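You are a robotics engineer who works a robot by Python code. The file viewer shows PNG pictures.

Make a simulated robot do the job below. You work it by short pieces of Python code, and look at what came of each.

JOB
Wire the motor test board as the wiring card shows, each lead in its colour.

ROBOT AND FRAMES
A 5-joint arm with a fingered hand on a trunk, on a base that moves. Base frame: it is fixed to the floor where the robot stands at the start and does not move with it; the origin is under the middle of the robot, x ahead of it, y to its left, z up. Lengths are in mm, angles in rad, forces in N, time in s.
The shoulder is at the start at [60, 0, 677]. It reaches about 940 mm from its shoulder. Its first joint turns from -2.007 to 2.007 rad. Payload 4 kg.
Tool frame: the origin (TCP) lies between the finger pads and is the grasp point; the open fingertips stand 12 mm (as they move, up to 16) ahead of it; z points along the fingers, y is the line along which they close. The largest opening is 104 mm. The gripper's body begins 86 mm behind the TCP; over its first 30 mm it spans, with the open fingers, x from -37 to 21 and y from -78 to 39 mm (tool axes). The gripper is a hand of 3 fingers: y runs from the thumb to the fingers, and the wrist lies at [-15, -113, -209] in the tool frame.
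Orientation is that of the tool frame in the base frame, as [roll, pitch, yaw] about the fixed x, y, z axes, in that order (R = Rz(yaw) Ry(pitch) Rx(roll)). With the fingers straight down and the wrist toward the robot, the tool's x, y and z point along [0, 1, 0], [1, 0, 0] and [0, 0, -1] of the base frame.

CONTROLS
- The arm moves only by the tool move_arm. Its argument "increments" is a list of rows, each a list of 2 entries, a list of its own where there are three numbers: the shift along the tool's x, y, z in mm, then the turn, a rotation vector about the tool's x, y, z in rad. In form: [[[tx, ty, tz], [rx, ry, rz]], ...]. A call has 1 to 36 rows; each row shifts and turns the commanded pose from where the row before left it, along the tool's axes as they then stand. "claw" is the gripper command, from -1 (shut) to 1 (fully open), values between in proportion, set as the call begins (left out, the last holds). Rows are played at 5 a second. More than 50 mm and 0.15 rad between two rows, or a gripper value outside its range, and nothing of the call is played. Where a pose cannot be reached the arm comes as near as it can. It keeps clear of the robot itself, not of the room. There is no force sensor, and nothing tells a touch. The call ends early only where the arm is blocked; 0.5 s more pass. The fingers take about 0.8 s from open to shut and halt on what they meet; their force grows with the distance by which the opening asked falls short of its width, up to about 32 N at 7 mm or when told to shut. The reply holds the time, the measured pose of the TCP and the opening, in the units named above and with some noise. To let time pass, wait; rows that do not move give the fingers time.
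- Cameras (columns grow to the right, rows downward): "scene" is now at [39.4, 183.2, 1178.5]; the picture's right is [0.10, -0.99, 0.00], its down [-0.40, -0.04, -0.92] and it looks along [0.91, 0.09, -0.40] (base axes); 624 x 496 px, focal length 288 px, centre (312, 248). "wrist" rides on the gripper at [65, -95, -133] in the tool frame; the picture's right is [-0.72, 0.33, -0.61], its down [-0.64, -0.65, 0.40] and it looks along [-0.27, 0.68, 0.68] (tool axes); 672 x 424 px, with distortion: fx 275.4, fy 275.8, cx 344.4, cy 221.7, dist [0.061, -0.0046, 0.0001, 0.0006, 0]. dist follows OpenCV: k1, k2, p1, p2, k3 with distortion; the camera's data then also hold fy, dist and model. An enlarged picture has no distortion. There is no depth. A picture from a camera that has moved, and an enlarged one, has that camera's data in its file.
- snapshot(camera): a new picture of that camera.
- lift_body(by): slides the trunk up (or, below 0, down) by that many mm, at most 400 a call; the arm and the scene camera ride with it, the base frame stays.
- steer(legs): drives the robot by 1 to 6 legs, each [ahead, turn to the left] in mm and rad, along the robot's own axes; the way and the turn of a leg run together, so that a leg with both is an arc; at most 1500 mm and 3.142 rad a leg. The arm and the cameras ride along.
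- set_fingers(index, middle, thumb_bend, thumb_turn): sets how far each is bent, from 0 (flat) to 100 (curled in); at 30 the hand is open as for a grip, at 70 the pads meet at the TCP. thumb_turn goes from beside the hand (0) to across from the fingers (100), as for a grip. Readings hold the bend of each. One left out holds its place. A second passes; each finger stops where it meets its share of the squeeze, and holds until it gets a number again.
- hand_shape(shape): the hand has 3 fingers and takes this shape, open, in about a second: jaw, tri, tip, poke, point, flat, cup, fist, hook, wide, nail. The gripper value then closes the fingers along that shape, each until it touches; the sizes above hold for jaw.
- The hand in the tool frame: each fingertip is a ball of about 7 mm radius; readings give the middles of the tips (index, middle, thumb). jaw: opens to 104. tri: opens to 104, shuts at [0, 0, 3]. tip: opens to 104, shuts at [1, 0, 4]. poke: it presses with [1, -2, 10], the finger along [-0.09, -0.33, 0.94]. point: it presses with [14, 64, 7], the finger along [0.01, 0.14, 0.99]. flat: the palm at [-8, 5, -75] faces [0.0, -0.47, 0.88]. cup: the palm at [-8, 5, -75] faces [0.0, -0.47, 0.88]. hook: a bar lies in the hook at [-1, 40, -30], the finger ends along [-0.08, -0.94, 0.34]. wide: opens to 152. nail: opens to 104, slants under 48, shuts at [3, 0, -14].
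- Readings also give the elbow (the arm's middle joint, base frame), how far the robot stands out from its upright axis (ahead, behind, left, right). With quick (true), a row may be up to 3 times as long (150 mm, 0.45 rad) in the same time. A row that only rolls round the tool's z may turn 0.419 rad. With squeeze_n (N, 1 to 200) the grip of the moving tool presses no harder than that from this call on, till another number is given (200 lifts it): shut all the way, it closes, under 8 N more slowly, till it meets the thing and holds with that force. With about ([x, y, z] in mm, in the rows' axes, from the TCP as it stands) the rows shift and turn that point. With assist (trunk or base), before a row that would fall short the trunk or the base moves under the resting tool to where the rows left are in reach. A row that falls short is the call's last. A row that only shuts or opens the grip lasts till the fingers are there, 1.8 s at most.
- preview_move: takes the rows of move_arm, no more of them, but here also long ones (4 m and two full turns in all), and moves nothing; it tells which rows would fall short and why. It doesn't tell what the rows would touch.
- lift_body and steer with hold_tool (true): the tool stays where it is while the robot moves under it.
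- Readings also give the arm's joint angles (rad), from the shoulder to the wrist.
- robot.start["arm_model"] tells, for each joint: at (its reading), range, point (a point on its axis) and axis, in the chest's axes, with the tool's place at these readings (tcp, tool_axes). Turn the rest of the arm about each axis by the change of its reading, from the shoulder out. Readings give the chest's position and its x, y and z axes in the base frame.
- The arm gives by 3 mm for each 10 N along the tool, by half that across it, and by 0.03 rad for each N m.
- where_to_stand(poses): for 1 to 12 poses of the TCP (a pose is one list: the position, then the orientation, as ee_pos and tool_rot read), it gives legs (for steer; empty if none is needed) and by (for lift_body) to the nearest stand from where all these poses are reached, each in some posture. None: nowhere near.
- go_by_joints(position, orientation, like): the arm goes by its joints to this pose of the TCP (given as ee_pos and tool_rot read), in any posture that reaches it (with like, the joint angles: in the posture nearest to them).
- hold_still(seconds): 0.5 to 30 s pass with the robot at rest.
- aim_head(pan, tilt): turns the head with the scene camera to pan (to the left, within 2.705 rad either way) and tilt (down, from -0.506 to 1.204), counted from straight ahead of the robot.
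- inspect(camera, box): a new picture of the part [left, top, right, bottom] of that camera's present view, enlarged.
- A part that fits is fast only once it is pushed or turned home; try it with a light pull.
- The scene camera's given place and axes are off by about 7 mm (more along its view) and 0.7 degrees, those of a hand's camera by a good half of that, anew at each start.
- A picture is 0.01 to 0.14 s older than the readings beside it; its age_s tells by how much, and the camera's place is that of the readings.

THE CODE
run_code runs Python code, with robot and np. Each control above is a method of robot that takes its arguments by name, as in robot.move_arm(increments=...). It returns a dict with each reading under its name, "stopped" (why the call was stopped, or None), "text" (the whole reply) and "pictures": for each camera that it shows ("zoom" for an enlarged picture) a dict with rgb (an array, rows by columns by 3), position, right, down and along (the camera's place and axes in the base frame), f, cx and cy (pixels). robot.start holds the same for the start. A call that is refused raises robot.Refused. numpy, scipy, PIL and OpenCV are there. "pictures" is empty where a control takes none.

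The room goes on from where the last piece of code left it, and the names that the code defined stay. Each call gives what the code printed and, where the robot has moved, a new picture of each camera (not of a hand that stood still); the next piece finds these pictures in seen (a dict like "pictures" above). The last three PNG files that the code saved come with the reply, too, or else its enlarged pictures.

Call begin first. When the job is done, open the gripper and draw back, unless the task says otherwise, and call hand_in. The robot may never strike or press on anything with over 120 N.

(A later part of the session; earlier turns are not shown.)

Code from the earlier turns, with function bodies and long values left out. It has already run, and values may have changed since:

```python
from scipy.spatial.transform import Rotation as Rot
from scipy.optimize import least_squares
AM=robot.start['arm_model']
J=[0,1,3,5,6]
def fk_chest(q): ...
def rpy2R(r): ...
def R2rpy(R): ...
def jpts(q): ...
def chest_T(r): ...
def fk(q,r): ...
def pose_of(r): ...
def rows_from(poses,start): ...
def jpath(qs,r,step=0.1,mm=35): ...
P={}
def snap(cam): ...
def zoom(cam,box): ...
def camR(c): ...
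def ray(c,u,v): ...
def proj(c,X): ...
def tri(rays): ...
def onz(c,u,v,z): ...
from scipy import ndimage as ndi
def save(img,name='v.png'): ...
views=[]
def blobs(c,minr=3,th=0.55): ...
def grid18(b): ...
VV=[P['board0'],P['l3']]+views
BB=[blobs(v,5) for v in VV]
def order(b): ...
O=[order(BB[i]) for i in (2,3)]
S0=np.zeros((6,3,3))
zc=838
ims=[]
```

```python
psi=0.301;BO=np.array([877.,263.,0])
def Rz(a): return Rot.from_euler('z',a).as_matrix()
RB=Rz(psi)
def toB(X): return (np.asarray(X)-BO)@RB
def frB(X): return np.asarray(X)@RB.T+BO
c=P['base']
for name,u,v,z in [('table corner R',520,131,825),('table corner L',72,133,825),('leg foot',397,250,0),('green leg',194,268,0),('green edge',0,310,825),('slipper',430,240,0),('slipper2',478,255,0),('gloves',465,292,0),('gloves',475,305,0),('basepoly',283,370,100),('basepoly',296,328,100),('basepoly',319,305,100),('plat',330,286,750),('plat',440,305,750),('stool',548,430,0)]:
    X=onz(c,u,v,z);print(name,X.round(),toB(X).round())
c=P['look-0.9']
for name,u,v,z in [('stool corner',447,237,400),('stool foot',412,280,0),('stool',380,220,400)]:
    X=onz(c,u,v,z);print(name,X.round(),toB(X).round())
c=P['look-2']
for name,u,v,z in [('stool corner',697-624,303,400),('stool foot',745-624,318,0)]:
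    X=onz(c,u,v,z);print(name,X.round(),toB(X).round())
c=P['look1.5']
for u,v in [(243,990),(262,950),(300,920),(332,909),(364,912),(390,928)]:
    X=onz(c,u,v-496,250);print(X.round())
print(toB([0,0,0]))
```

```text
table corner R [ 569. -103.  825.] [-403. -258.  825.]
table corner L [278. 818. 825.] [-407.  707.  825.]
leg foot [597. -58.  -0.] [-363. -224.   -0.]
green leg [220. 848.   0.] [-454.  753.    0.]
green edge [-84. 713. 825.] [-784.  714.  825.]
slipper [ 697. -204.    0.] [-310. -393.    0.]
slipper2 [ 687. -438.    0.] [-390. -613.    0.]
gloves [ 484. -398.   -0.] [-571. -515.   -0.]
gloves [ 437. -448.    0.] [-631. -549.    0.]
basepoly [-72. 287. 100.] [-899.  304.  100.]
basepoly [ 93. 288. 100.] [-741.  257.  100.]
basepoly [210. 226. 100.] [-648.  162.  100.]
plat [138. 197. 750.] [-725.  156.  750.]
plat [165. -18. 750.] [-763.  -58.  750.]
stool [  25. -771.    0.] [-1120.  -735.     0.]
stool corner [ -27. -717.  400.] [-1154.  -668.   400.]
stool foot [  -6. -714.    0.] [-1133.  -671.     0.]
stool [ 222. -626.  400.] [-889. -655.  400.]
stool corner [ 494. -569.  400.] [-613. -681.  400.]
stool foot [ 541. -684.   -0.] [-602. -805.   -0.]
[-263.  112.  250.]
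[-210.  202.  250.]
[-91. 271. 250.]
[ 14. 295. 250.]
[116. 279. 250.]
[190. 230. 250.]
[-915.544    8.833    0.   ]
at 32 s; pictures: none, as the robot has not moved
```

```python
r=robot.steer(legs=[[0,0.301],[150,0]]);print(r['text'])
print(toB(r['chest position']))
LO=np.array([AM['range'][i][0] for i in J]);HI=np.array([AM['range'][i][1] for i in J])
def full(x):
    q=np.zeros(7);q[J]=x;return q
def fkT(x,T):
    p,R=fk_chest(full(x));return T[0]+T[1]@p,T[1]@R
def ik(res,T,seeds=None):
    best=None
    if seeds is None: seeds=[[0,0.3,1.2,1.0,0],[0,0.3,1.2,1.0,1.2],[0,0.3,1.2,1.0,-1.2]]
    for s in seeds:
        o=least_squares(lambda x:res(*fkT(x,T)),np.clip(s,LO+1e-3,HI-1e-3),bounds=(LO,HI))
        if best is None or o.cost<best.cost: best=o
        if o.cost<1e-6: break
    return best.x,np.sqrt(2*best.cost)
def standT(n,l,z,h=0): return frB([n,l,z]),Rz(psi+h)
EN=RB[:,0];EL=RB[:,1];EZ=np.array([0,0,1.])
def ik_grasp(X,ydir,T,seeds=None):
    return ik(lambda p,R:np.r_[p-X,200*(R[:,1]-ydir)],T,seeds)
def ik_axis(X,d,tip,ax,T,seeds=None):
    return ik(lambda p,R:np.r_[p+R@tip-X,200*(R@ax-d)],T,seeds)
for st in [(-760,0,876),(-760,-130,876),(-760,130,876)]:
  T=standT(*st)
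  for n_,l_ in [(-358,215),(-220,215),(-80,215),(-358,-215),(-220,-215),(-80,-215)]:
    x,e=ik_grasp(frB([n_,l_,835]),EN,T);p,R=fkT(x,T)
    print(st,n_,l_,x,round(e,2),'a=%.1f'%np.degrees(np.arcsin(R[:,2]@EL)))
```

```text
t: 34.9
ee_pos: [588.1, 40.3, 1408.8]
tool_rot: [2.645, -0.037, 1.457]
width: 103.4
shape: jaw
bend: [30.0, 30.0, 30.0, 97.0]
fingertips: [[5.8, 58.1, 2.6], [-10.7, 58.8, 4.0], [0.0, -59.1, 2.1]]
joint angles: [0.398, 0.002, 0.0, 0.543, 0.0, 1.456, 0.04]
elbow: [236.0, 57.0, 1213.2]
trunk travel left (down, up): [-389.0, 601.0]
robot x, y, heading: [138.4, 44.4, 0.297]
stands out: [487.0, 286.0, 326.0, 326.0]
chest position: [142.0, 44.7, 875.6]
chest axes: [[0.9553, 0.2957, 0.0002], [-0.2957, 0.9553, -0.0001], [-0.0002, 0.0, 1.0]]
head pan, tilt: [0.302, 0.602]
[-766.675    9.424  875.6  ]
(-760, 0, 876) -358 215 [-0.48  -0.232  2.482  0.146  0.617] 0.0 a=23.1
(-760, 0, 876) -220 215 [-0.366  0.135  2.059  0.248  0.464] 0.0 a=16.8
(-760, 0, 876) -80 215 [-0.293  0.495  1.53   0.438  0.37 ] 0.0 a=13.1
(-760, 0, 876) -358 -215 [ 0.534 -0.222  2.448  0.142 -0.691] 0.0 a=-26.5
(-760, 0, 876) -220 -215 [ 0.412  0.145  2.024  0.256 -0.525] 0.0 a=-19.2
(-760, 0, 876) -80 -215 [ 0.333  0.509  1.491  0.452 -0.421] 0.0 a=-15.1
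(-760, -130, 876) -358 215 [-0.712 -0.018  2.403 -0.163  0.959] 0.0 a=40.6
(-760, -130, 876) -220 215 [-0.564  0.271  1.939  0.139  0.734] 0.0 a=28.5
(-760, -130, 876) -80 215 [-0.462  0.615  1.37   0.419  0.593] 0.0 a=22.1
(-760, -130, 876) -358 -215 [ 0.252 -0.314  2.479  0.327 -0.314] 6.89 a=-10.8
(-760, -130, 876) -220 -215 [ 0.188  0.063  2.104  0.315 -0.237] 0.0 a=-8.2
(-760, -130, 876) -80 -215 [ 0.149  0.438  1.591  0.459 -0.187] 0.0 a=-6.5
(-760, 130, 876) -358 215 [-0.18  -0.314  2.489  0.333  0.219] 8.57 a=7.4
(-760, 130, 876) -220 215 [-0.133  0.058  2.118  0.313  0.167] 0.0 a=5.8
(-760, 130, 876) -80 215 [-0.105  0.432  1.606  0.454  0.132] 0.0 a=4.6
(-760, 130, 876) -358 -215 [ 0.744 -0.021  2.362 -0.158 -1.013] 0.0 a=-43.9
(-760, 130, 876) -220 -215 [ 0.599  0.282  1.89   0.154 -0.784] 0.0 a=-31.0
(-760, 130, 876) -80 -215 [ 0.495  0.637  1.307  0.445 -0.637] 0.0 a=-24.0
at 35 s; pictures: scene, wrist
```

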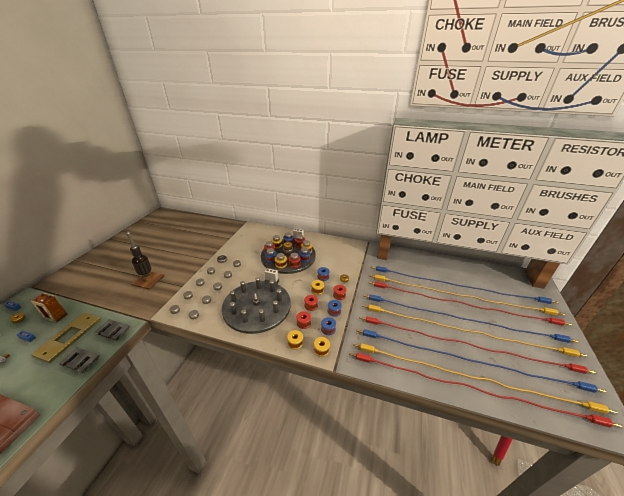

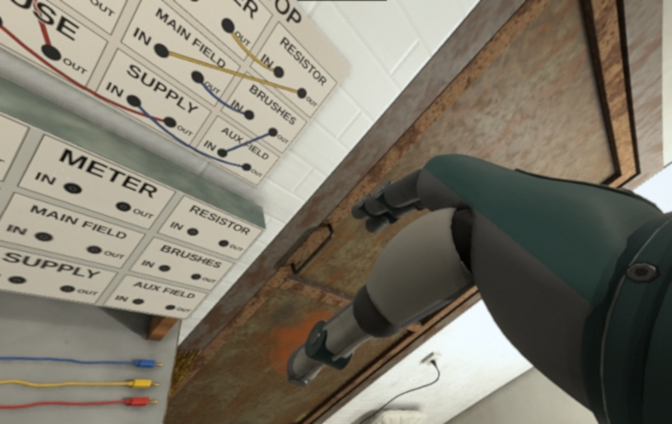

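```python
LOG=[]
def rd(t=0.5):
    global r
    r=robot.hold_still(seconds=t);LOG.append({k:r[k] for k in ('joint angles','ee_pos','tool_rot','chest position','chest axes')});return r
def curx(): return np.array(r['joint angles'])[J]
def curT(): return chest_T(r)
ZT=826.
def spheres(x,T):
    p,R=fkT(x,T);S=[]
    for c,rad in [((0,0,-40),20),((-3,0,-75),28),((-8,10,-100),30),((-8,-45,-105),32),((-12,-60,-140),42),((-15,-85,-175),45),((-15,-113,-209),52),((68,-100,-140),28),((35,-95,-150),22)]:
        S.append((p+R@np.array(c,float),rad))
    jp=jpts(full(x));sh,el,wr=[T[0]+T[1]@jp[i][0] for i in (1,2,3)]
    for t in np.linspace(0,1,5): S.append((el+(wr-el)*t,62-12*t))
    for t in (0.3,0.6): S.append((sh+(el-sh)*t,70))
    return S
def boxd(X,lo,hi): return np.linalg.norm(np.maximum(np.maximum(np.array(lo)-X,X-np.array(hi)),0))
OBST={'board':([0,-245,905],[80,245,1225]),'legs':([0,-225,800],[80,225,910]),'wall':([70,-300,0],[300,2000,2500]),'table':([-407,-262,740],[80,2000,ZT]),'spools':([-400,290,800],[80,800,ZT+70])}
def clear(x,T):
    best=(1e9,None,None)
    for i,(c,rad) in enumerate(spheres(x,T)):
        cb=toB(c)
        for k,(lo,hi) in OBST.items():
            d=boxd(cb,lo,hi)-rad
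            if d<best[0]: best=(round(d,1),k,i)
    return best
def xpath(xs,T,step=0.11,mm=35):
    out=[np.array(xs[0])]
    for a,b in zip(xs[:-1],xs[1:]):
        a=np.array(a);b=np.array(b)
        pp=[fkT(a+(b-a)*t,T) for t in np.linspace(0,1,13)]
        L=12*max(np.linalg.norm(x[0]-y[0]) for x,y in zip(pp[:-1],pp[1:]))
        A=12*max(np.linalg.norm(Rot.from_matrix(x[1].T@y[1]).as_rotvec()) for x,y in zip(pp[:-1],pp[1:]))
        n=int(max(1,np.ceil(L/mm),np.ceil(A/step)))
        out+=[a+(b-a)*t for t in np.linspace(0,1,n+1)[1:]]
    return out
def play(xs,T,minclear=5,dry=False,settle=0.5,**kw):
    global r
    cl=min(clear(x,T) for x in xs)
    poses=[fkT(x,T) for x in xs]
    tb=np.array([toB(p) for p,_ in poses])
    if dry or cl[0]<minclear:
        print('rows',len(xs)-1,'clear',cl,'tcp n max %.0f z min %.0f'%(tb[:,0].max(),tb[:,2].min()))
        if not dry: raise RuntimeError('clearance')
        return
    rows=rows_from(poses[1:],poses[0])
    for i in range(0,len(rows),36):
        r=robot.move_arm(increments=rows[i:i+36],**kw)
        if r['stopped']:
            print('STOPPED',r['stopped']);rd(settle);return False
    if settle: rd(settle)
    return True
def goq(x,via=[],step=0.11,mm=35,**kw):
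    T=curT();return play(xpath([curx()]+list(via)+[x],T,step,mm),T,**kw)
def pinvec(a,s): return np.array([s*np.cos(np.radians(a)),0,np.sin(np.radians(a))])
rd()
T=curT()
for a,s_ in [(35,1),(25,-1)]:
  for l_ in (190,0,-190):
    for z_ in (955,1155):
        ax=pinvec(a,s_);x,e=ik_axis(frB([16,l_,z_]),EN,ax*38,ax,T);p,R=fkT(x,T)
        print(a,s_,l_,z_,x,round(e,2),clear(x,T),'y',(R[:,1]@RB).round(2),'z',(R[:,2]@RB).round(2))
```

```text
35 1 190 955 [-0.232  0.556  1.112  0.983  2.231] 0.0 (np.float64(18.6), 'board', 7) y [-0.   -0.65 -0.76] z [ 0.57  0.62 -0.53]
35 1 190 1155 [-0.308  0.731  1.369 -1.598 -1.519] 0.0 (np.float64(18.6), 'board', 7) y [0.   0.84 0.55] z [ 0.57 -0.45  0.69]
35 1 0 955 [0.054 0.504 1.179 0.982 1.908] 0.0 (np.float64(18.6), 'board', 7) y [-0.   -0.75 -0.66] z [ 0.57  0.54 -0.62]
35 1 0 1155 [-0.027  0.654  1.501 -1.679 -1.202] 0.0 (np.float64(18.6), 'board', 7) y [0.   0.75 0.67] z [ 0.57 -0.55  0.61]
35 1 -190 955 [0.332 0.624 0.985 1.027 1.594] 0.0 (np.float64(18.6), 'board', 7) y [-0.   -0.84 -0.54] z [ 0.57  0.44 -0.69]
35 1 -190 1155 [ 0.258  0.699  1.404 -1.609 -0.88 ] 0.0 (np.float64(18.6), 'board', 7) y [0.   0.64 0.77] z [ 0.57 -0.63  0.52]
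25 -1 190 955 [-0.205  1.258  1.046 -1.952  1.08 ] 0.0 (np.float64(-53.0), 'table', 12) y [ 0.   -0.72  0.69] z [0.42 0.63 0.65]
25 -1 190 1155 [-0.205  0.896  1.133 -1.677  1.08 ] 0.0 (np.float64(18.9), 'board', 0) y [ 0.   -0.72  0.69] z [0.42 0.63 0.65]
25 -1 0 955 [-0.043  0.778  0.649  1.37  -1.8  ] 0.0 (np.float64(18.9), 'board', 0) y [-0.    0.78 -0.63] z [ 0.42 -0.57 -0.71]
25 -1 0 1155 [ 0.068  0.864  1.206 -1.725  1.37 ] 0.0 (np.float64(18.9), 'board', 0) y [ 0.   -0.78  0.62] z [0.42 0.56 0.71]
25 -1 -190 955 [ 0.33   1.354  0.863 -1.852  1.65 ] 0.0 (np.float64(-56.0), 'table', 11) y [ 0.   -0.84  0.54] z [0.42 0.49 0.76]
25 -1 -190 1155 [ 0.33   0.987  0.982 -1.604  1.65 ] 0.0 (np.float64(18.9), 'board', 0) y [ 0.   -0.84  0.54] z [0.42 0.49 0.76]
at 35 s; pictures: scene, wrist
```

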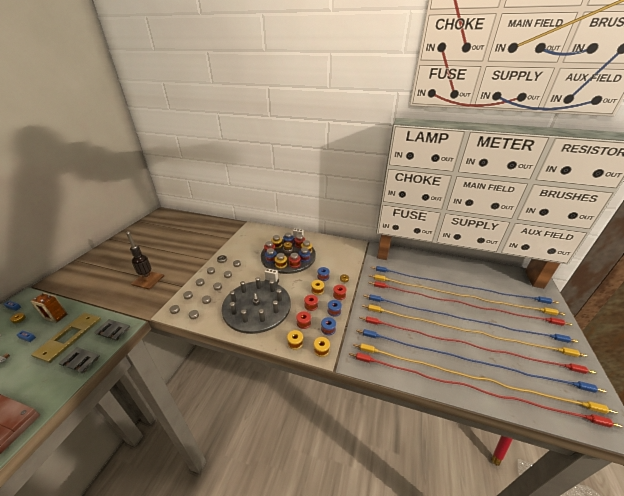

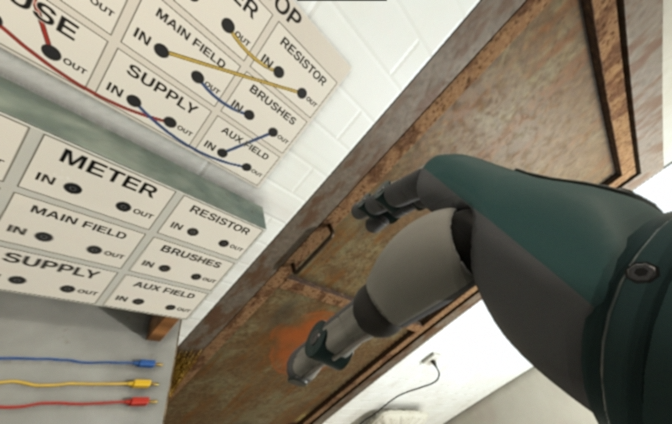

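```python
SEEDL=[[0,0.4,1.1,1.1,1.9]];SEEDR=[[0,0.6,0.7,1.4,-1.8]]
def look_at(X):
    global r
    c,Rc=curT();d=Rc.T@(np.asarray(X)-(c+Rc@np.array([35,185,500.])))
    r=robot.aim_head(pan=float(np.arctan2(d[1],d[0])),tilt=float(np.clip(np.arctan2(-d[2],np.hypot(d[0],d[1])),-0.5,1.2)))
def zoomat(cam,X,half_mm=None,half_px=None,c=None):
    if c is None: c=snap(cam)
    uv=proj(c,X)[0];H,W=c['rgb'].shape[:2]
    if half_px is None: half_px=half_mm*c['f']/((np.asarray(X)-c['position'])@c['along'])
    hx=half_px;hy=hx*H/W
    u=np.clip(uv[0],hx,W-hx);v=np.clip(uv[1],hy,H-hy)
    return zoom(cam,np.round([u-hx,v-hy,u+hx,v+hy]))
T=curT()
x,e=ik_grasp(frB([-280,0,1080]),EN*np.cos(0.2)+EZ*np.sin(0.2),T);print(x,e)
goq(x,dry=True);goq(x)
print(r['joint angles'],np.array(r['ee_pos'])-fkT(x,T)[0],r['chest position'])
look_at(r['ee_pos'])
ims=[];ims2=[]
for sh in ['jaw','tip','nail']:
    r=robot.hand_shape(shape=sh)
    r=robot.move_arm(increments=[[[0,0,0],[0,0,0]]],claw=-0.72);rd()
    print(sh,r['width'],r['bend'],r['fingertips'])
    p,R=pose_of(r)
    ims.append(zoomat('scene',p-R[:,2]*30,half_mm=90)['rgb']);ims2.append(zoomat('wrist',p,half_px=110)['rgb'])
save(np.hstack(ims),'a.png');save(np.hstack(ims2),'b.png')
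```

```text
[ 0.051 -0.314  1.829  0.802 -0.064] 6.230947027652937
rows 13 clear (np.float64(247.5), 'board', 2) tcp n max -261 z min 1081
[0.054, -0.311, 0.0, 1.808, 0.0, 0.812, -0.059] [ 2.204 -0.926  7.909] [142.0, 44.7, 875.6]
jaw 15.1 [65.0, 65.0, 64.0, 100.0] [[5.9, 13.9, 3.8], [-11.5, 14.0, 4.3], [1.0, -15.5, 3.0]]
tip 12.7 [65.0, 93.0, 64.0, 100.0] [[0.3, 13.8, 4.1], [-9.3, -4.6, -47.7], [-0.1, -13.6, 2.8]]
nail 15.1 [73.0, 93.0, 50.0, 100.0] [[3.4, 15.7, -13.9], [-9.2, -3.9, -47.0], [3.6, -15.3, -15.0]]
at 51 s; pictures: scene, wrist, a.png
```

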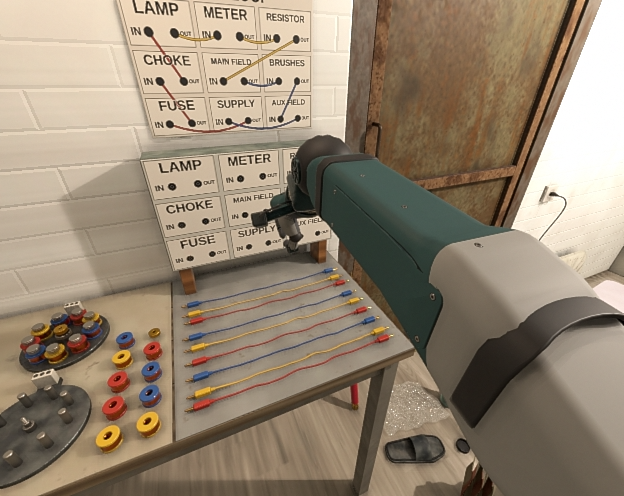

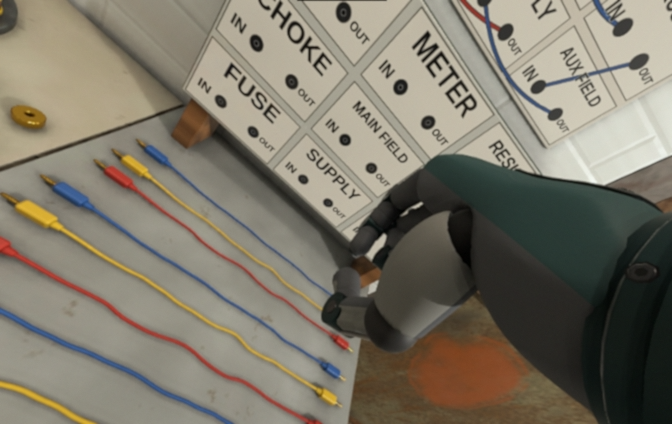

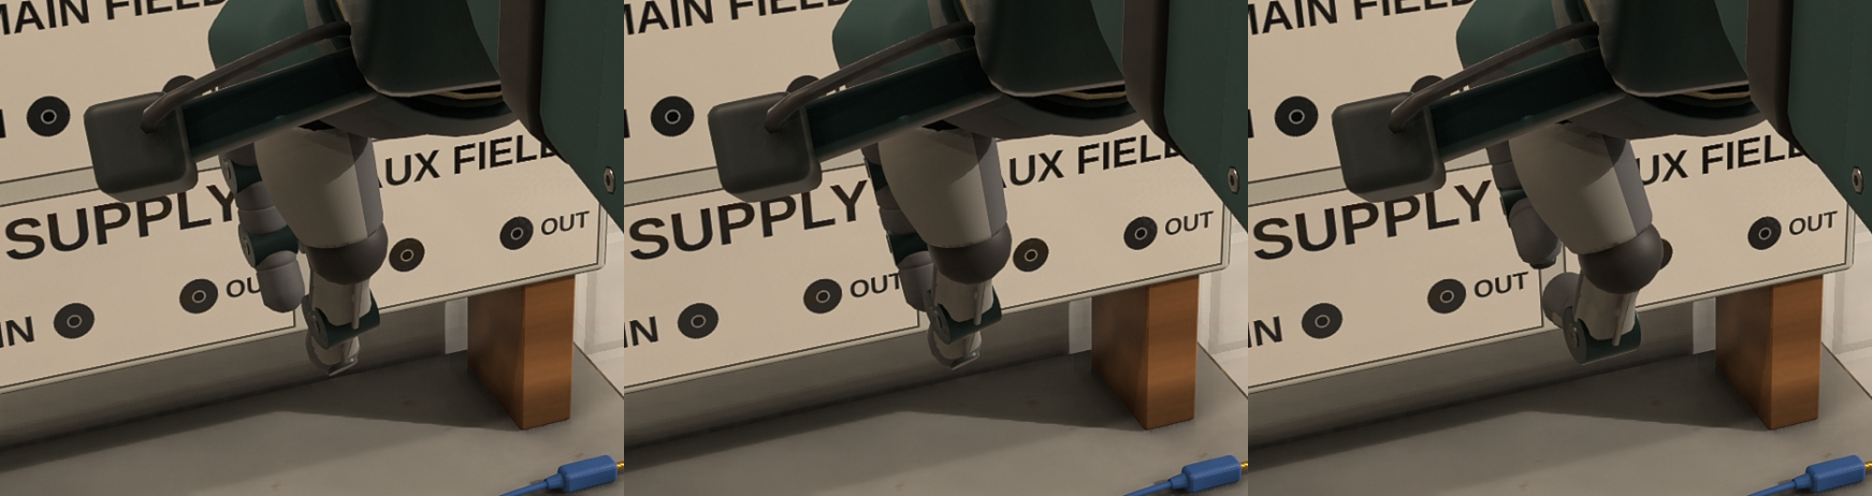

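View /workdir/runs/start0/b.png

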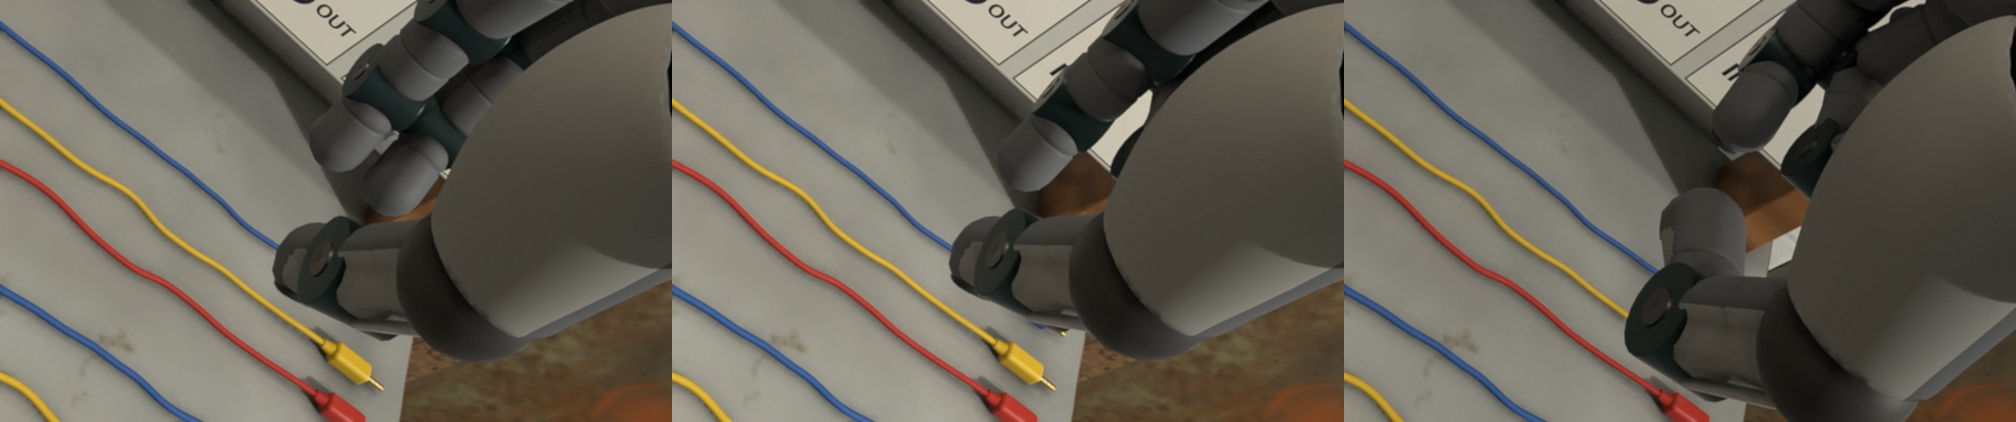

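```python
r=robot.hand_shape(shape='tip');r=robot.move_arm(increments=[[[0,0,0],[0,0,0]]],claw=-0.72);rd()
COLS=np.array([189,131,29,-29,-131,-189.]);ROWS=np.array([955.,1055,1155])
def sockets(): return np.array([[frB([0,l_,z_]) for z_ in ROWS] for l_ in COLS])
OBS=[]
def collect(cam,maxn=5,half=60):
    c=snap(cam);S=sockets().reshape(-1,3);uv=proj(c,S);H,W=c['rgb'].shape[:2]
    dep=(S-c['position'])@c['along']
    ok=[i for i in range(18) if dep[i]>50 and 25<uv[i,0]<W-25 and 25<uv[i,1]<H-25]
    done=set();n=0;got=0
    for i in ok:
        if i in done or n>=maxn: continue
        zc=zoomat(cam,S[i],half_px=half,c=c);n+=1
        b=blobs(zc,5);uz=proj(zc,S);done.add(i)
        for k in range(18):
            if len(b)==0 or dep[k]<50: continue
            d=np.linalg.norm(b[:,:2]-uz[k],axis=1);j=d.argmin();sc=zc['f']/dep[k]
            if d[j]<24*sc and 7.5<b[j,2]/sc<13:
                OBS.append((cam,{a:v for a,v in zc.items() if a!='rgb'},k,b[j,:2],b[j,2]));done.add(k);got+=1
    return got
T=curT();ims=[]
for (n_,l_,z_,a,s_) in [(-130,100,1060,35,1),(-90,-60,1000,35,1)]:
    ax=pinvec(a,s_);x,e=ik_axis(frB([n_,l_,z_]),EN,ax*38,ax,T,SEEDL if s_>0 else SEEDR)
    goq(x);print(e,np.array(r['joint angles'])[J]-x,np.array(r['ee_pos'])-fkT(x,T)[0],np.array(r['ee_pos'])-fkT(curx(),curT())[0],r['chest position'])
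    print(collect('wrist',8))
    p,R=pose_of(r);ims.append(zoomat('scene',p-R[:,2]*20,half_mm=70)['rgb'])
save(np.hstack(ims))
```

```text
0.0036579670305757384 [ 0.002  0.003  0.001  0.002 -0.003] [ 0.795 -1.796 -1.4  ] [ 0.29  -0.745  0.831] [142.0, 44.7, 875.6]
4
0.0036579670306241333 [-0.002  0.001 -0.007  0.002 -0.002] [-0.443 -0.049  1.6  ] [-1.302 -1.138 -0.861] [142.0, 44.7, 875.6]
3
at 62 s; pictures: scene, wrist, v.png
```

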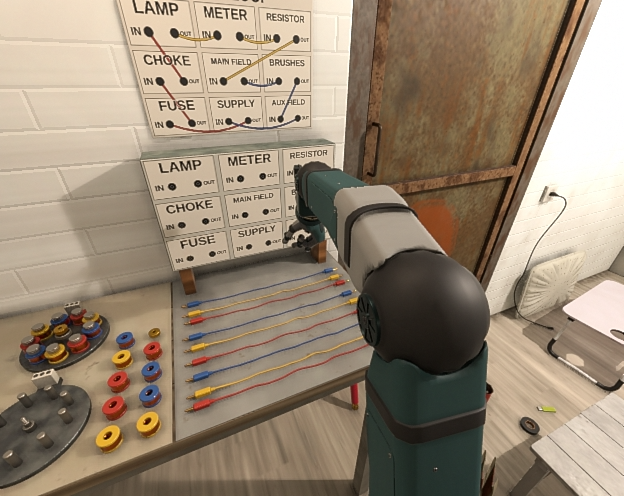

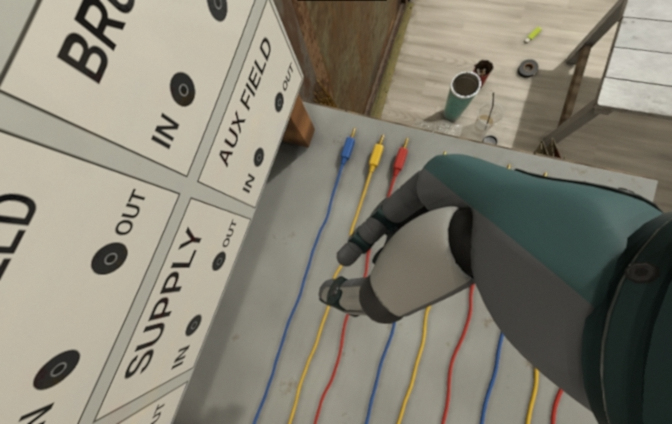

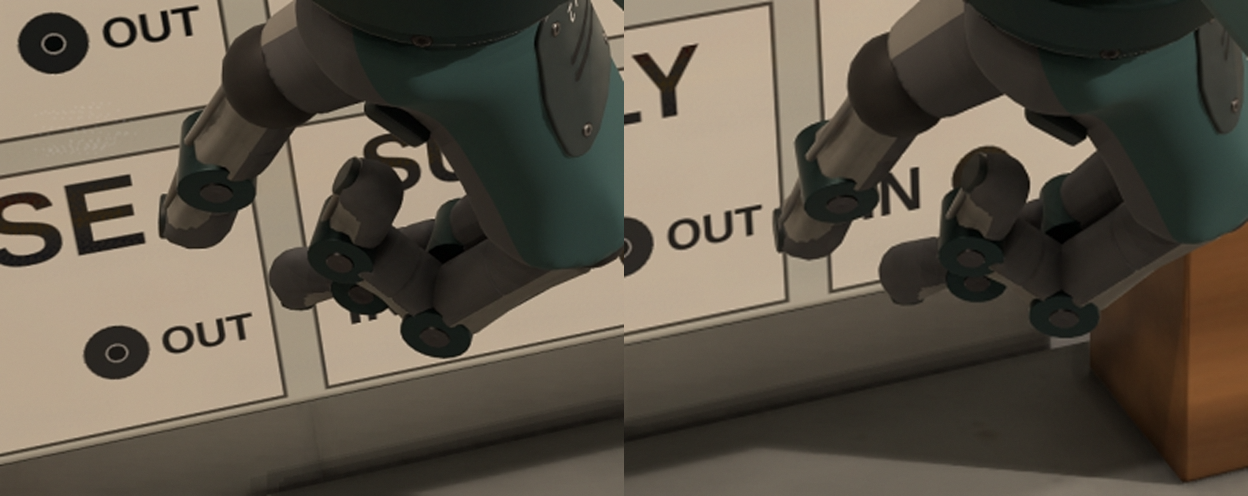

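```python
T=curT()
tg=[]
for (n_,l_,z_,a,s_) in [(-90,120,1130,35,1),(-160,-120,1120,50,1)]:
    ax=pinvec(a,s_);tg.append(ik_axis(frB([n_,l_,z_]),EN,ax*38,ax,T,SEEDL if s_>0 else SEEDR))
tg.append(ik_grasp(frB([-150,-150,1020]),EN*np.cos(0.3)+EZ*np.sin(0.3),T))
tg.append(ik_grasp(frB([-150,0,1000]),EN*np.cos(0.0)+EZ*np.sin(0.0),T))
for (n_,l_,z_,a,s_) in [(-90,60,1060,25,-1),(-90,-100,980,35,-1)]:
    ax=pinvec(a,s_);tg.append(ik_axis(frB([n_,l_,z_]),EN,ax*38,ax,T,SEEDL if s_>0 else SEEDR))
ims=[]
for x,e in tg:
    goq(x,minclear=40);print(round(e,2),np.array(r['joint angles'])[J]-x,np.array(r['ee_pos'])-fkT(x,T)[0],np.array(r['ee_pos'])-fkT(curx(),curT())[0],r['chest position'])
    print(collect('wrist',8,70),collect('scene',6,40))
    ims.append(snap('wrist')['rgb'][::2,::2])
p,R=pose_of(r);c=zoomat('scene',p-R[:,2]*20,half_mm=70)
save(np.vstack([np.hstack(ims[:3]),np.hstack(ims[3:])]));save(c['rgb'],'a.png')
```

```text
0.0 [ 0.001 -0.007  0.012 -0.011  0.002] [ 0.523 -3.156 -0.2  ] [ 0.42  -2.413  0.005] [142.0, 44.7, 875.6]
3 11
0.0 [-0.     0.006 -0.011  0.014  0.001] [ 0.322 -1.793  0.2  ] [ 0.017 -1.88   0.175] [142.0, 44.7, 875.6]
7 14
0.01 [ 0.001 -0.003  0.006 -0.012 -0.001] [ 0.285 -0.173  0.5  ] [-0.105  0.533 -0.057] [142.0, 44.6, 875.6]
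5 14
0.0 [ 0.     0.004 -0.006  0.011 -0.001] [-0.444 -0.329 -1.1  ] [ 0.083  0.027 -0.567] [142.0, 44.7, 875.6]
3 9
0.0 [-0.    -0.006  0.011 -0.011  0.002] [-0.866 -0.453 -0.7  ] [-0.831 -0.681 -0.57 ] [142.0, 44.7, 875.6]
3 8
0.0 [-0.001 -0.001 -0.002  0.004 -0.   ] [-0.502 -0.847  0.8  ] [-0.088 -1.334 -0.093] [142.0, 44.6, 875.6]
2 14
at 81 s; pictures: scene, wrist, v.png, a.png
```

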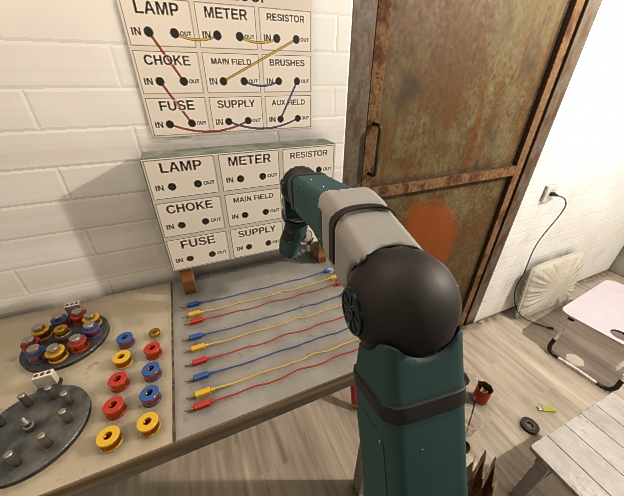

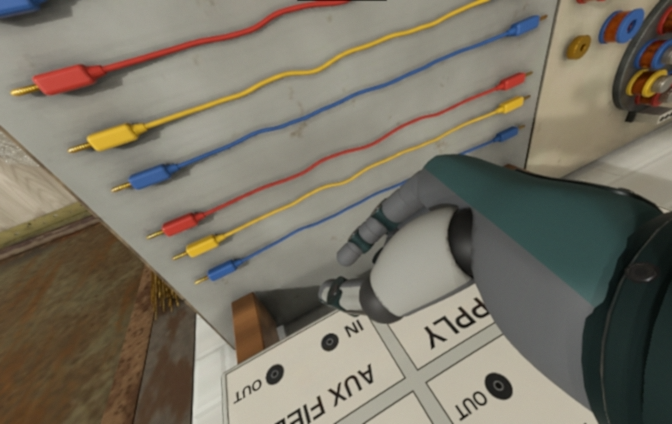

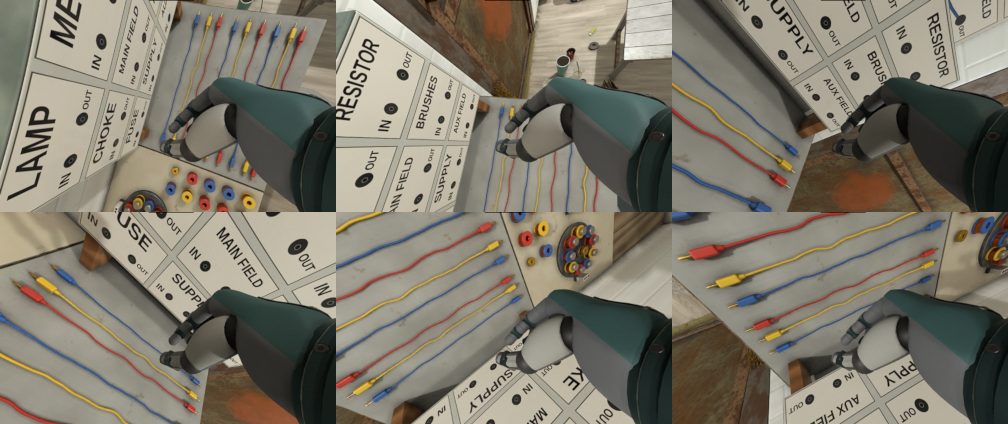

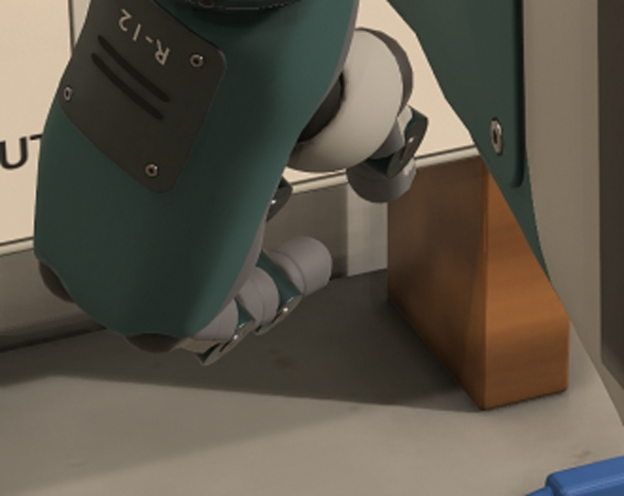

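```python
S=sockets().reshape(-1,3)
OBS0=[]
for v,b in zip(VV,BB):
    uz=proj(v,S)
    for k in range(18):
        j=np.linalg.norm(b[:,:2]-uz[k],axis=1).argmin()
        OBS0.append(('scene',{a:w for a,w in v.items() if a!='rgb'},k,b[j,:2],b[j,2]))
def corr(c,d):
    c2=dict(c);Rc=Rot.from_matrix(camR(c)).as_matrix()
    c2['position']=np.array(c['position'])+Rc@d[:3]
    R2=Rc@Rot.from_rotvec(d[3:6]).as_matrix()
    c2['right'],c2['down'],c2['along']=R2.T
    return c2
def board(b):
    cols=np.array([b[4]+b[5]/2,b[4]-b[5]/2,b[5]/2,-b[5]/2,-b[4]+b[5]/2,-b[4]-b[5]/2])
    return np.array([[Rz(b[3])@np.array([0,l_,0])+np.array([b[0],b[1],b[2]+b[6]*j]) for j in range(3)] for l_ in cols]).reshape(-1,3)
ALL=OBS0+OBS
def resid(v,obs=None):
    S=board(v[12:]);out=[]
    for cam,c,k,uv,rad in (obs or ALL):
        c2=corr(c,v[:6] if cam=='scene' else v[6:12])
        dep=(S[k]-c2['position'])@c2['along']
        out.append((proj(c2,S[k])[0]-uv)*dep/c['f'])
    return np.concatenate(out)
v0=np.r_[np.zeros(12),877,263,955,0.301,160,58,100]
o=least_squares(resid,v0,loss='soft_l1',f_scale=0.5,x_scale=np.r_[1,1,1,.002,.002,.002,1,1,1,.002,.002,.002,1,1,1,.002,1,1,1])
print(o.x[:6],o.x[6:12],o.x[12:]);e=resid(o.x).reshape(-1,2)
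for cam in ('scene','wrist'):
    m=np.array([a[0]==cam for a in ALL]);print(cam,m.sum(),np.sqrt((e[m]**2).mean()),np.abs(e[m]).max())
for a,ee in zip(ALL,e):
    if a[0]=='wrist':print(a[1]['position'],a[2],ee)
print(np.sqrt(np.diag(np.linalg.inv(o.jac.T@o.jac)))*0.3)
```

```text
[ 0.039  1.272 -4.077 -0.011  0.003 -0.003] [-3.35  -0.893 -7.958 -0.009 -0.001  0.003] [867.609 258.779 945.339   0.301 160.144  57.65  100.092]
scene 160 0.13239464961465355 0.3719374294268865
wrist 30 0.6566927793113898 2.3432186599844433
[ 679.6  261.  1227. ] 0 [0.527 1.072]
[ 679.6  261.  1227. ] 3 [0.475 0.95 ]
[ 679.6  261.  1227. ] 6 [0.483 0.494]
[ 679.6  261.  1227. ] 9 [0.518 0.104]
[ 755.7  147.8 1173.9] 9 [ 0.259 -0.186]
[ 755.7  147.8 1173.9] 12 [ 0.184 -0.829]
[ 755.7  147.8 1173.9] 15 [ 0.24 -1.49]
[ 709.4  288.7 1297.2] 4 [-0.423  0.309]
[ 709.4  288.7 1297.2] 7 [-0.43  -0.025]
[ 709.4  288.7 1297.2] 7 [-0.451  0.02 ]
[ 670.2   69.  1283.8] 9 [0.105 0.43 ]
[ 670.2   69.  1283.8] 12 [0.016 0.046]
[ 670.2   69.  1283.8] 13 [-0.255  0.656]
[ 670.2   69.  1283.8] 12 [-0.003  0.096]
[ 670.2   69.  1283.8] 13 [-0.265  0.697]
[ 670.2   69.  1283.8] 15 [ 0.014 -0.389]
[ 670.2   69.  1283.8] 16 [-0.308  0.072]
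[ 632.3  134.2 1093.9] 9 [-0.464 -0.319]
[ 632.3  134.2 1093.9] 12 [0.113 0.005]
[ 632.3  134.2 1093.9] 13 [0.673 0.014]
[ 632.3  134.2 1093.9] 12 [ 0.113 -0.036]
[ 632.3  134.2 1093.9] 15 [0.308 0.045]
[ 624.2  256.  1130.9] 3 [-0.16  -0.162]
[ 624.2  256.  1130.9] 6 [0.242 0.249]
[ 624.2  256.  1130.9] 6 [0.244 0.187]
[ 633.   229.3 1189.6] 6 [-2.22 -0.92]
[ 633.   229.3 1189.6] 9 [-2.343 -0.869]
[ 633.   229.3 1189.6] 7 [-1.927 -0.053]
[ 665.8   77.7 1097.7] 12 [ 0.201 -0.418]
[ 665.8   77.7 1097.7] 15 [-0.01 -0.42]
[0.4   0.307 0.111 0.    0.    0.    0.485 0.576 0.329 0.002 0.001 0.001 0.154 0.117 0.211 0.001 0.054 0.048 0.04 ]
at 81 s; pictures: none, as the robot has not moved
```

```python
CAL=o.x.copy()
seenq=set()
for L in LOG:
    key=tuple(L['joint angles'])
    if key in seenq: continue
    seenq.add(key)
    p,R=fk(L['joint angles'],L);pm,Rm=pose_of(L)
    print(np.array(L['joint angles'])[J],((pm-p)@RB).round(1),(Rot.from_matrix(Rm@R.T).as_rotvec()@RB*1000).round(1))
for i in range(4):
    rd(0.5);c=snap('wrist');p,R=pose_of(r);print(r['ee_pos'],r['tool_rot'],r['joint angles'],(c['position']-p)@R,(R.T@camR(c))[:,2],c['age_s'])
```

```text
[0.398 0.002 0.543 1.456 0.04 ] [-0.4 -0.4  0.9] [-0.3 -2.1  0.7]
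[ 0.054 -0.311  1.808  0.812 -0.059] [ 0.3 -0.2  0.1] [0.6 1.4 1.3]
[-0.124  0.056  1.506  1.105  2.108] [ 0.1 -0.8  0.8] [-0.2 -1.7 -0.8]
[0.171 0.178 1.506 0.97  1.772] [-1.6 -0.7 -0.9] [-0.4  1.1 -0.6]
[-0.152  0.239  1.075  1.34   2.143] [-0.3 -2.4  0. ] [-0.4  1.2 -1.5]
[ 0.307 -0.087  1.564  0.977  1.801] [-0.5 -1.8  0.2] [0.8 2.  2.1]
[ 0.283  0.031  1.737  0.379 -0.342] [ 0.1  0.5 -0.1] [-2.1 -1.  -0.1]
[ 0.04   0.152  1.511  0.841 -0.052] [ 0.1  0.  -0.6] [-0.1  0.8  3.3]
[-0.152  0.412  0.942  1.433 -1.682] [-1.  -0.4 -0.6] [-0.3 -1.7  1.7]
[ 0.12   0.243  1.457  0.963 -2.107] [-0.5 -1.2 -0.1] [-0.8 -0.1  0.2]
[783.9, 128.8, 980.8] [-2.236, 0.407, -2.371] [0.12, 0.243, 0.0, 1.456, 0.0, 0.963, -2.107] [  64.162  -93.729 -131.576] [-0.267  0.684  0.679] 0.032
[783.9, 128.8, 980.8] [-2.236, 0.407, -2.371] [0.12, 0.243, 0.0, 1.456, 0.0, 0.963, -2.107] [  64.162  -93.729 -131.576] [-0.267  0.684  0.679] 0.04
[783.9, 128.9, 980.8] [-2.236, 0.407, -2.371] [0.12, 0.243, 0.0, 1.456, 0.0, 0.963, -2.107] [  64.226  -93.795 -131.537] [-0.267  0.684  0.679] 0.016
[783.9, 128.9, 980.8] [-2.236, 0.407, -2.371] [0.12, 0.243, 0.0, 1.456, 0.0, 0.963, -2.107] [  64.226  -93.795 -131.537] [-0.267  0.684  0.679] 0.024
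at 83 s; pictures: scene, wrist
```

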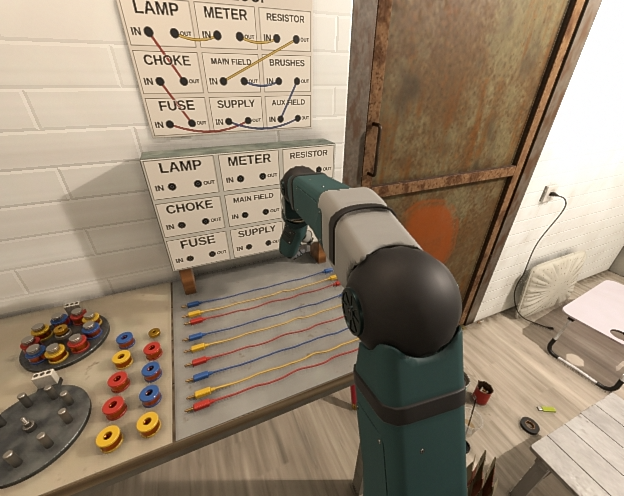

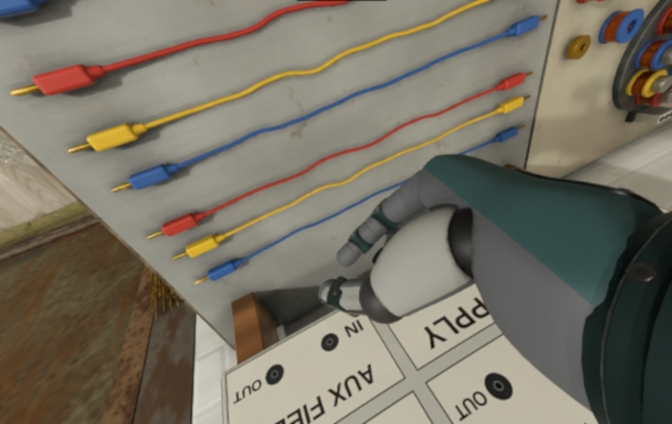

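```python
CAMP=np.array([65.,-95,-133]);
WO=[a for a in OBS if a[0]=='wrist']
def findlog(c):
    d=[np.linalg.norm(pose_of(L)[0]+pose_of(L)[1]@CAMP-c['position']) for L in LOG];return LOG[int(np.argmin(d))]
WL=[findlog(a[1]) for a in WO]
last=None;Rs=[]
for a,L in zip(WO,WL):
    if L is last: continue
    last=L;c=a[1];pm,Rm=pose_of(L);p,R=fk(L['joint angles'],L)
    Rs.append(Rm.T@camR(c))
    print(((c['position']-pm)@Rm).round(1),((c['position']-p)@R).round(1),(Rot.from_matrix(Rm.T@camR(c)@Rs[0].T).as_rotvec()*1e3).round(1),(Rot.from_matrix(R.T@camR(c)@Rs[0].T).as_rotvec()*1e3).round(1))
CAMR=Rot.from_matrix(np.array(Rs)).mean().as_matrix()
def camfrom(c,p,R):
    c2=dict(c);c2['position']=p+R@CAMP;c2['right'],c2['down'],c2['along']=(R@CAMR).T;return c2
for name,f in [('ee',lambda L:pose_of(L)),('fk',lambda L:fk(L['joint angles'],L))]:
    obs=[a for a in ALL if a[0]=='scene']+[(a[0],camfrom(a[1],*f(L)),)+a[2:] for a,L in zip(WO,WL)]
    o2=least_squares(resid,CAL,args=(obs,),loss='soft_l1',f_scale=0.5,x_scale=np.r_[1,1,1,.002,.002,.002,1,1,1,.002,.002,.002,1,1,1,.002,1,1,1])
    e=resid(o2.x,obs).reshape(-1,2)[-30:];print(name,o2.x[:6],o2.x[6:12],o2.x[12:],np.sqrt((e**2).mean()),np.abs(e).max())
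    if name=='fk': CALFK=o2.x.copy()
```

```text
[  66.   -92.9 -132.5] [  66.4  -92.9 -133.5] [-0. -0.  0.] [ 0.2  1.7 -0.7]
[  66.2  -93.3 -131.4] [  64.9  -92.3 -132. ] [ 1.1 -0.2  2. ] [ 0.1 -0.8  2.8]
[  64.3  -94.  -132.1] [  65.2  -92.4 -133.6] [-0.6  0.5  0.9] [-2.   0.8  2.2]
[  64.9  -93.1 -130.9] [  65.8  -91.6 -131.9] [-1.3  2.9  0.3] [-0.3  0.1  0.5]
[  63.7  -93.9 -131.9] [  64.5  -94.  -131.7] [ 2.8  5.1 -0.9] [ 1.7  3.1 -1.2]
[  64.7  -94.  -133.2] [  64.4  -94.  -132.7] [1.2 2.1 1. ] [ 1.9  2.  -2.4]
[  62.8  -93.9 -132.7] [  64.3  -93.9 -132.3] [ 0.2  0.6 -0.1] [ 0.3 -1.8 -0.6]
[  64.3  -93.9 -131.5] [  65.4  -94.3 -130.9] [ 0.7  2.9 -0.5] [ 0.7  3.4 -1.5]
ee [-0.181  1.289 -4.238 -0.011  0.003 -0.003] [-2.526  1.349 -7.533 -0.002 -0.002  0.004] [867.2   259.042 945.908   0.301 160.074  57.61  100.04 ] 0.43022415361245053 0.9844041185485818
fk [-0.345  1.528 -4.297 -0.01   0.002 -0.003] [-2.17   0.661 -8.409 -0.001 -0.003  0.002] [867.587 259.829 946.376   0.303 160.164  57.644 100.047] 0.3664223586474639 0.9640357929371894
at 83 s; pictures: none, as the robot has not moved
```

```python
def fused(L,w=0.35):
    p,R=fk(L['joint angles'],L);pm,Rm=pose_of(L)
    return p+w*(pm-p),Rot.from_rotvec(w*Rot.from_matrix(Rm@R.T).as_rotvec()).as_matrix()@R
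obs=[a for a in ALL if a[0]=='scene']+[(a[0],camfrom(a[1],*fused(L)),)+a[2:] for a,L in zip(WO,WL)]
o2=least_squares(resid,CAL,args=(obs,),loss='soft_l1',f_scale=0.5,x_scale=np.r_[1,1,1,.002,.002,.002,1,1,1,.002,.002,.002,1,1,1,.002,1,1,1])
CAL=o2.x.copy();e=resid(CAL,obs).reshape(-1,2)[-30:];print(CAL[:6].tolist(),CAL[6:12].tolist(),CAL[12:].tolist(),np.sqrt((e**2).mean()),np.abs(e).max())
psi=CAL[15];BO=np.array([CAL[12],CAL[13],0]);RB=Rz(psi);EN=RB[:,0];EL=RB[:,1]
SB=toB(board(CAL[12:])).reshape(6,3,3);COLS=SB[:,0,1];ROWS=SB[0,:,2];print(COLS,ROWS)
def fix(cam,c):
    if cam=='scene': c=corr(c,CAL[:6])
    else:
        c=corr(camfrom(c,*fused(r)),CAL[6:12])
    c['tool']=fused(r);c['cam']=cam
    return c
def snap(cam): return fix(cam,robot.snapshot(camera=cam)['pictures'][cam])
def zoom(cam,box): return fix(cam,robot.inspect(camera=cam,box=[int(b) for b in box])['pictures']['zoom'])
cs=lambda k: corr(P[k],CAL[:6])
for nm,a,b in [('red L',('l1',132,434),('m1',86,429)),('red R',('l2',453,330),('m2',485,431)),('blue L',('l1',148,213),('m1',125,19)),('blue R',('l2',255,162),('m2',211,21))]:
    X,e=tri([ray(cs(a[0]),*a[1:]),ray(cs(b[0]),*b[1:])]);print(nm,toB(X),e)
w=snap('wrist');s=snap('scene')
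w1=zoom('wrist',[0,40,200,166]);w2=zoom('wrist',[120,190,280,291])
s1=zoom('scene',[310,260,410,340])
```

```text
[-0.3008472514993913, 1.399043804637284, -4.269235601027068, -0.010160091550782556, 0.0020612286194896068, -0.002935903827663245] [-2.1075118526329386, 0.8925322038694323, -8.093733498061718, -0.001173411725436064, -0.0032930454735519885, 0.0025713527058303406] [867.4793690402046, 259.5630074453572, 946.2558355961625, 0.30242783483095814, 160.12436110678158, 57.63074267859498, 100.04489083834548] 0.2364800865100393 0.6650100124609944
[ 188.94   131.309   28.815  -28.815 -131.309 -188.94 ] [ 946.256 1046.301 1146.346]
red L [-353.28   243.034  828.438] [0.1, 0.1]
red R [-353.834 -234.86   828.125] [0.2, 0.2]
blue L [-173.613  240.835  830.775] [0.1, 0.1]
blue R [-172.131 -236.824  829.039] [0.3, 0.3]
at 83 s; pictures: 234_zoom.png, 235_zoom.png, 236_zoom.png
```

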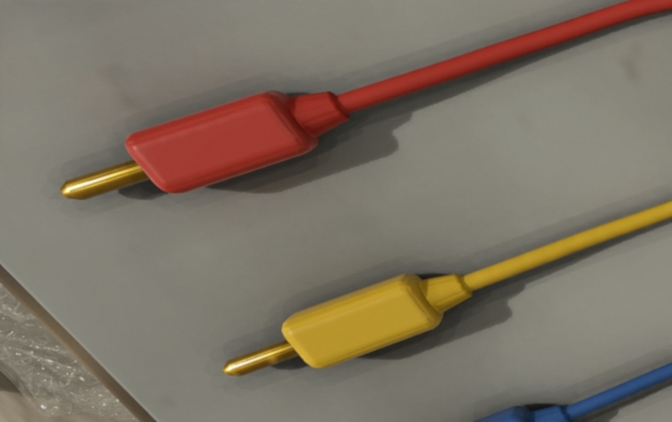

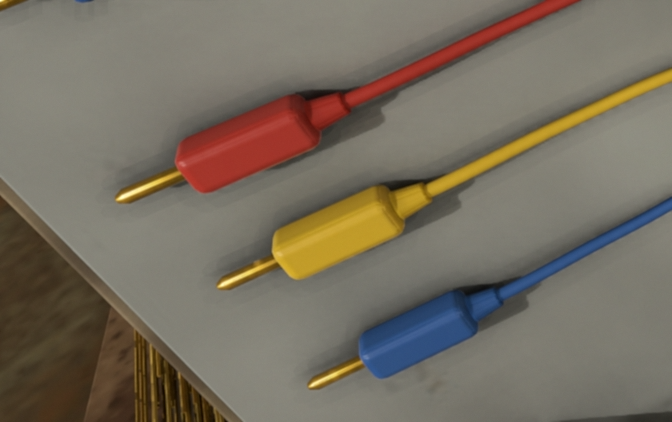

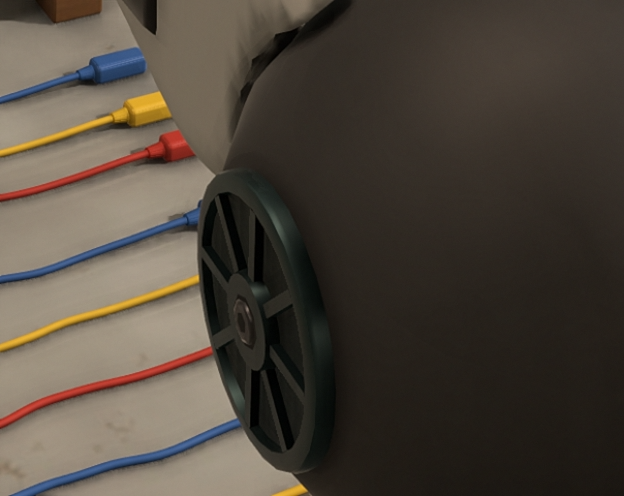

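```python
for nm,rs in [('R3',[ray(w1,62,191),ray(cs('l2'),333,224),ray(cs('m2'),322,173)]),('Y3',[ray(w1,224,371),ray(cs('l2'),292,190),ray(cs('m2'),264,91)]),
   ('R',[ray(w2,116,199),ray(cs('l2'),219,125)]),('Y',[ray(w2,217,286),ray(cs('l2'),188,104)]),('B',[ray(w2,308,386),ray(cs('l2'),158,80)])]:
    X,e=tri(rs);print(nm,toB(X),e)
ZP=828.3
c=cs('l1')
for u,v,u2,v2 in [(158,112,254,100),(157,142,258,130),(163,164,267,152),(148,213,260,199),(150,248,268,232),(149,292,272,275),(147,341,276,321),(145,394,281,373),(132,434,274,410)]:
    print(toB(onz(c,u,v,ZP)),toB(onz(c,u2,v2,ZP)))
c=cs('l2')
for u,v,u2,v2 in [(158,80,78,88),(188,104,105,113),(219,125,134,134),(255,162,164,173),(292,190,201,202),(333,224,237,237),(379,261,278,275),(429,301,324,316),(453,330,344,347)]:
    print(toB(onz(c,u,v,ZP)),toB(onz(c,u2,v2,ZP)))
# plug size from wrist view
for uv in [(62,191),(143,170),(345,104)]: print(toB(onz(w1,*uv,ZP)))
for uv in [(126,140),(165,190),(265,92),(305,140)]: print(toB(onz(w1,*uv,ZP+5)))
```

```text
R3 [-250.406 -237.781  829.928] [0.4, 0.4, 0.4]
Y3 [-210.011 -237.987  829.731] [0.5, 0.2, 0.4]
R [-122.097 -241.93   829.508] [0.3, 0.3]
Y [ -90.083 -238.217  830.086] [0.1, 0.1]
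B [ -49.716 -238.333  829.76 ] [0.2, 0.2]
[-44.713 238.652 828.3  ] [-43.816 184.422 828.3  ]
[-85.643 238.462 828.3  ] [-86.35  183.874 828.3  ]
[-114.562  234.848  828.3  ] [-116.235  180.304  828.3  ]
[-168.85   241.285  828.3  ] [-170.311  186.335  828.3  ]
[-205.391  239.51   828.3  ] [-206.306  184.024  828.3  ]
[-246.59   239.031  828.3  ] [-248.052  184.174  828.3  ]
[-287.615  238.921  828.3  ] [-288.155  184.436  828.3  ]
[-327.259  238.75   828.3  ] [-328.78   184.509  828.3  ]
[-353.044  242.963  828.3  ] [-353.776  188.638  828.3  ]
[ -46.365 -239.899  828.3  ] [ -44.137 -187.696  828.3  ]
[ -86.232 -240.206  828.3  ] [ -84.45  -187.565  828.3  ]
[-119.624 -243.07   828.3  ] [-117.116 -190.892  828.3  ]
[-170.793 -237.991  828.3  ] [-169.106 -184.31   828.3  ]
[-207.659 -239.385  828.3  ] [-206.532 -187.112  828.3  ]
[-248.319 -239.054  828.3  ] [-246.838 -186.133  828.3  ]
[-288.943 -239.36   828.3  ] [-287.046 -186.026  828.3  ]
[-328.979 -239.779  828.3  ] [-326.757 -186.68   828.3  ]
[-354.171 -234.869  828.3  ] [-352.523 -180.996  828.3  ]
[-250.618 -238.886  828.3  ]
[-249.814 -224.093  828.3  ]
[-249.933 -183.4    828.3  ]
[-255.282 -220.917  833.3  ]
[-245.597 -221.388  833.3  ]
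[-255.892 -193.845  833.3  ]
[-246.263 -193.073  833.3  ]
at 83 s; pictures: none, as the robot has not moved
```

```python
ZP=829.5;ZT=823.5
OBST={'board':([0,-240,905],[80,240,1215]),'legs':([0,-225,800],[80,225,910]),'wall':([70,-300,0],[300,2000,2500]),'table':([-407,-262,740],[80,2000,ZT]),'spools':([-400,290,800],[80,800,ZT+70])}
T=curT()
x,e=ik_axis(frB([-200,230,1100]),EN,pinvec(35,1)*38,pinvec(35,1),T,SEEDL);print(x,e)
x[4]=1.2
goq(x,minclear=40)
TIPS={}
for cl in [-0.3,-0.4,-0.5,-0.6,-0.72,-0.85,-1]:
    r=robot.move_arm(increments=[[[0,0,0],[0,0,0]]],claw=cl);rd();TIPS[cl]=(r['width'],r['fingertips']);print(cl,r['width'],r['fingertips'])
r=robot.move_arm(increments=[[[0,0,0],[0,0,0]]],claw=-0.5)
r=robot.aim_head(pan=-1.0,tilt=1.0);rd()
fl=snap('scene')
```

```text
[-0.427 -0.087  1.571  1.131  2.451] 0.003657967879106782
-0.3 37.3 [[-0.7, 25.0, 3.7], [-9.0, -2.7, -47.0], [-0.4, -26.4, 3.2]]
-0.4 31.0 [[0.2, 21.1, 3.9], [-8.7, -3.5, -47.2], [-1.0, -24.2, 3.1]]
-0.5 25.4 [[0.0, 19.6, 4.2], [-8.7, -3.5, -47.2], [0.4, -21.4, 2.7]]
-0.6 18.6 [[0.7, 17.1, 3.7], [-8.7, -3.5, -47.2], [-0.4, -18.0, 3.8]]
-0.72 12.3 [[0.7, 14.1, 3.8], [-9.5, -3.8, -46.6], [0.2, -14.9, 2.9]]
-0.85 6.9 [[1.5, 10.8, 3.7], [-9.5, -3.8, -46.6], [0.4, -12.1, 2.6]]
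-1 0.2 [[5.2, -13.3, -4.5], [-9.1, -1.5, -53.8], [-5.9, 8.7, -2.7]]
at 101 s; pictures: scene, wrist
```

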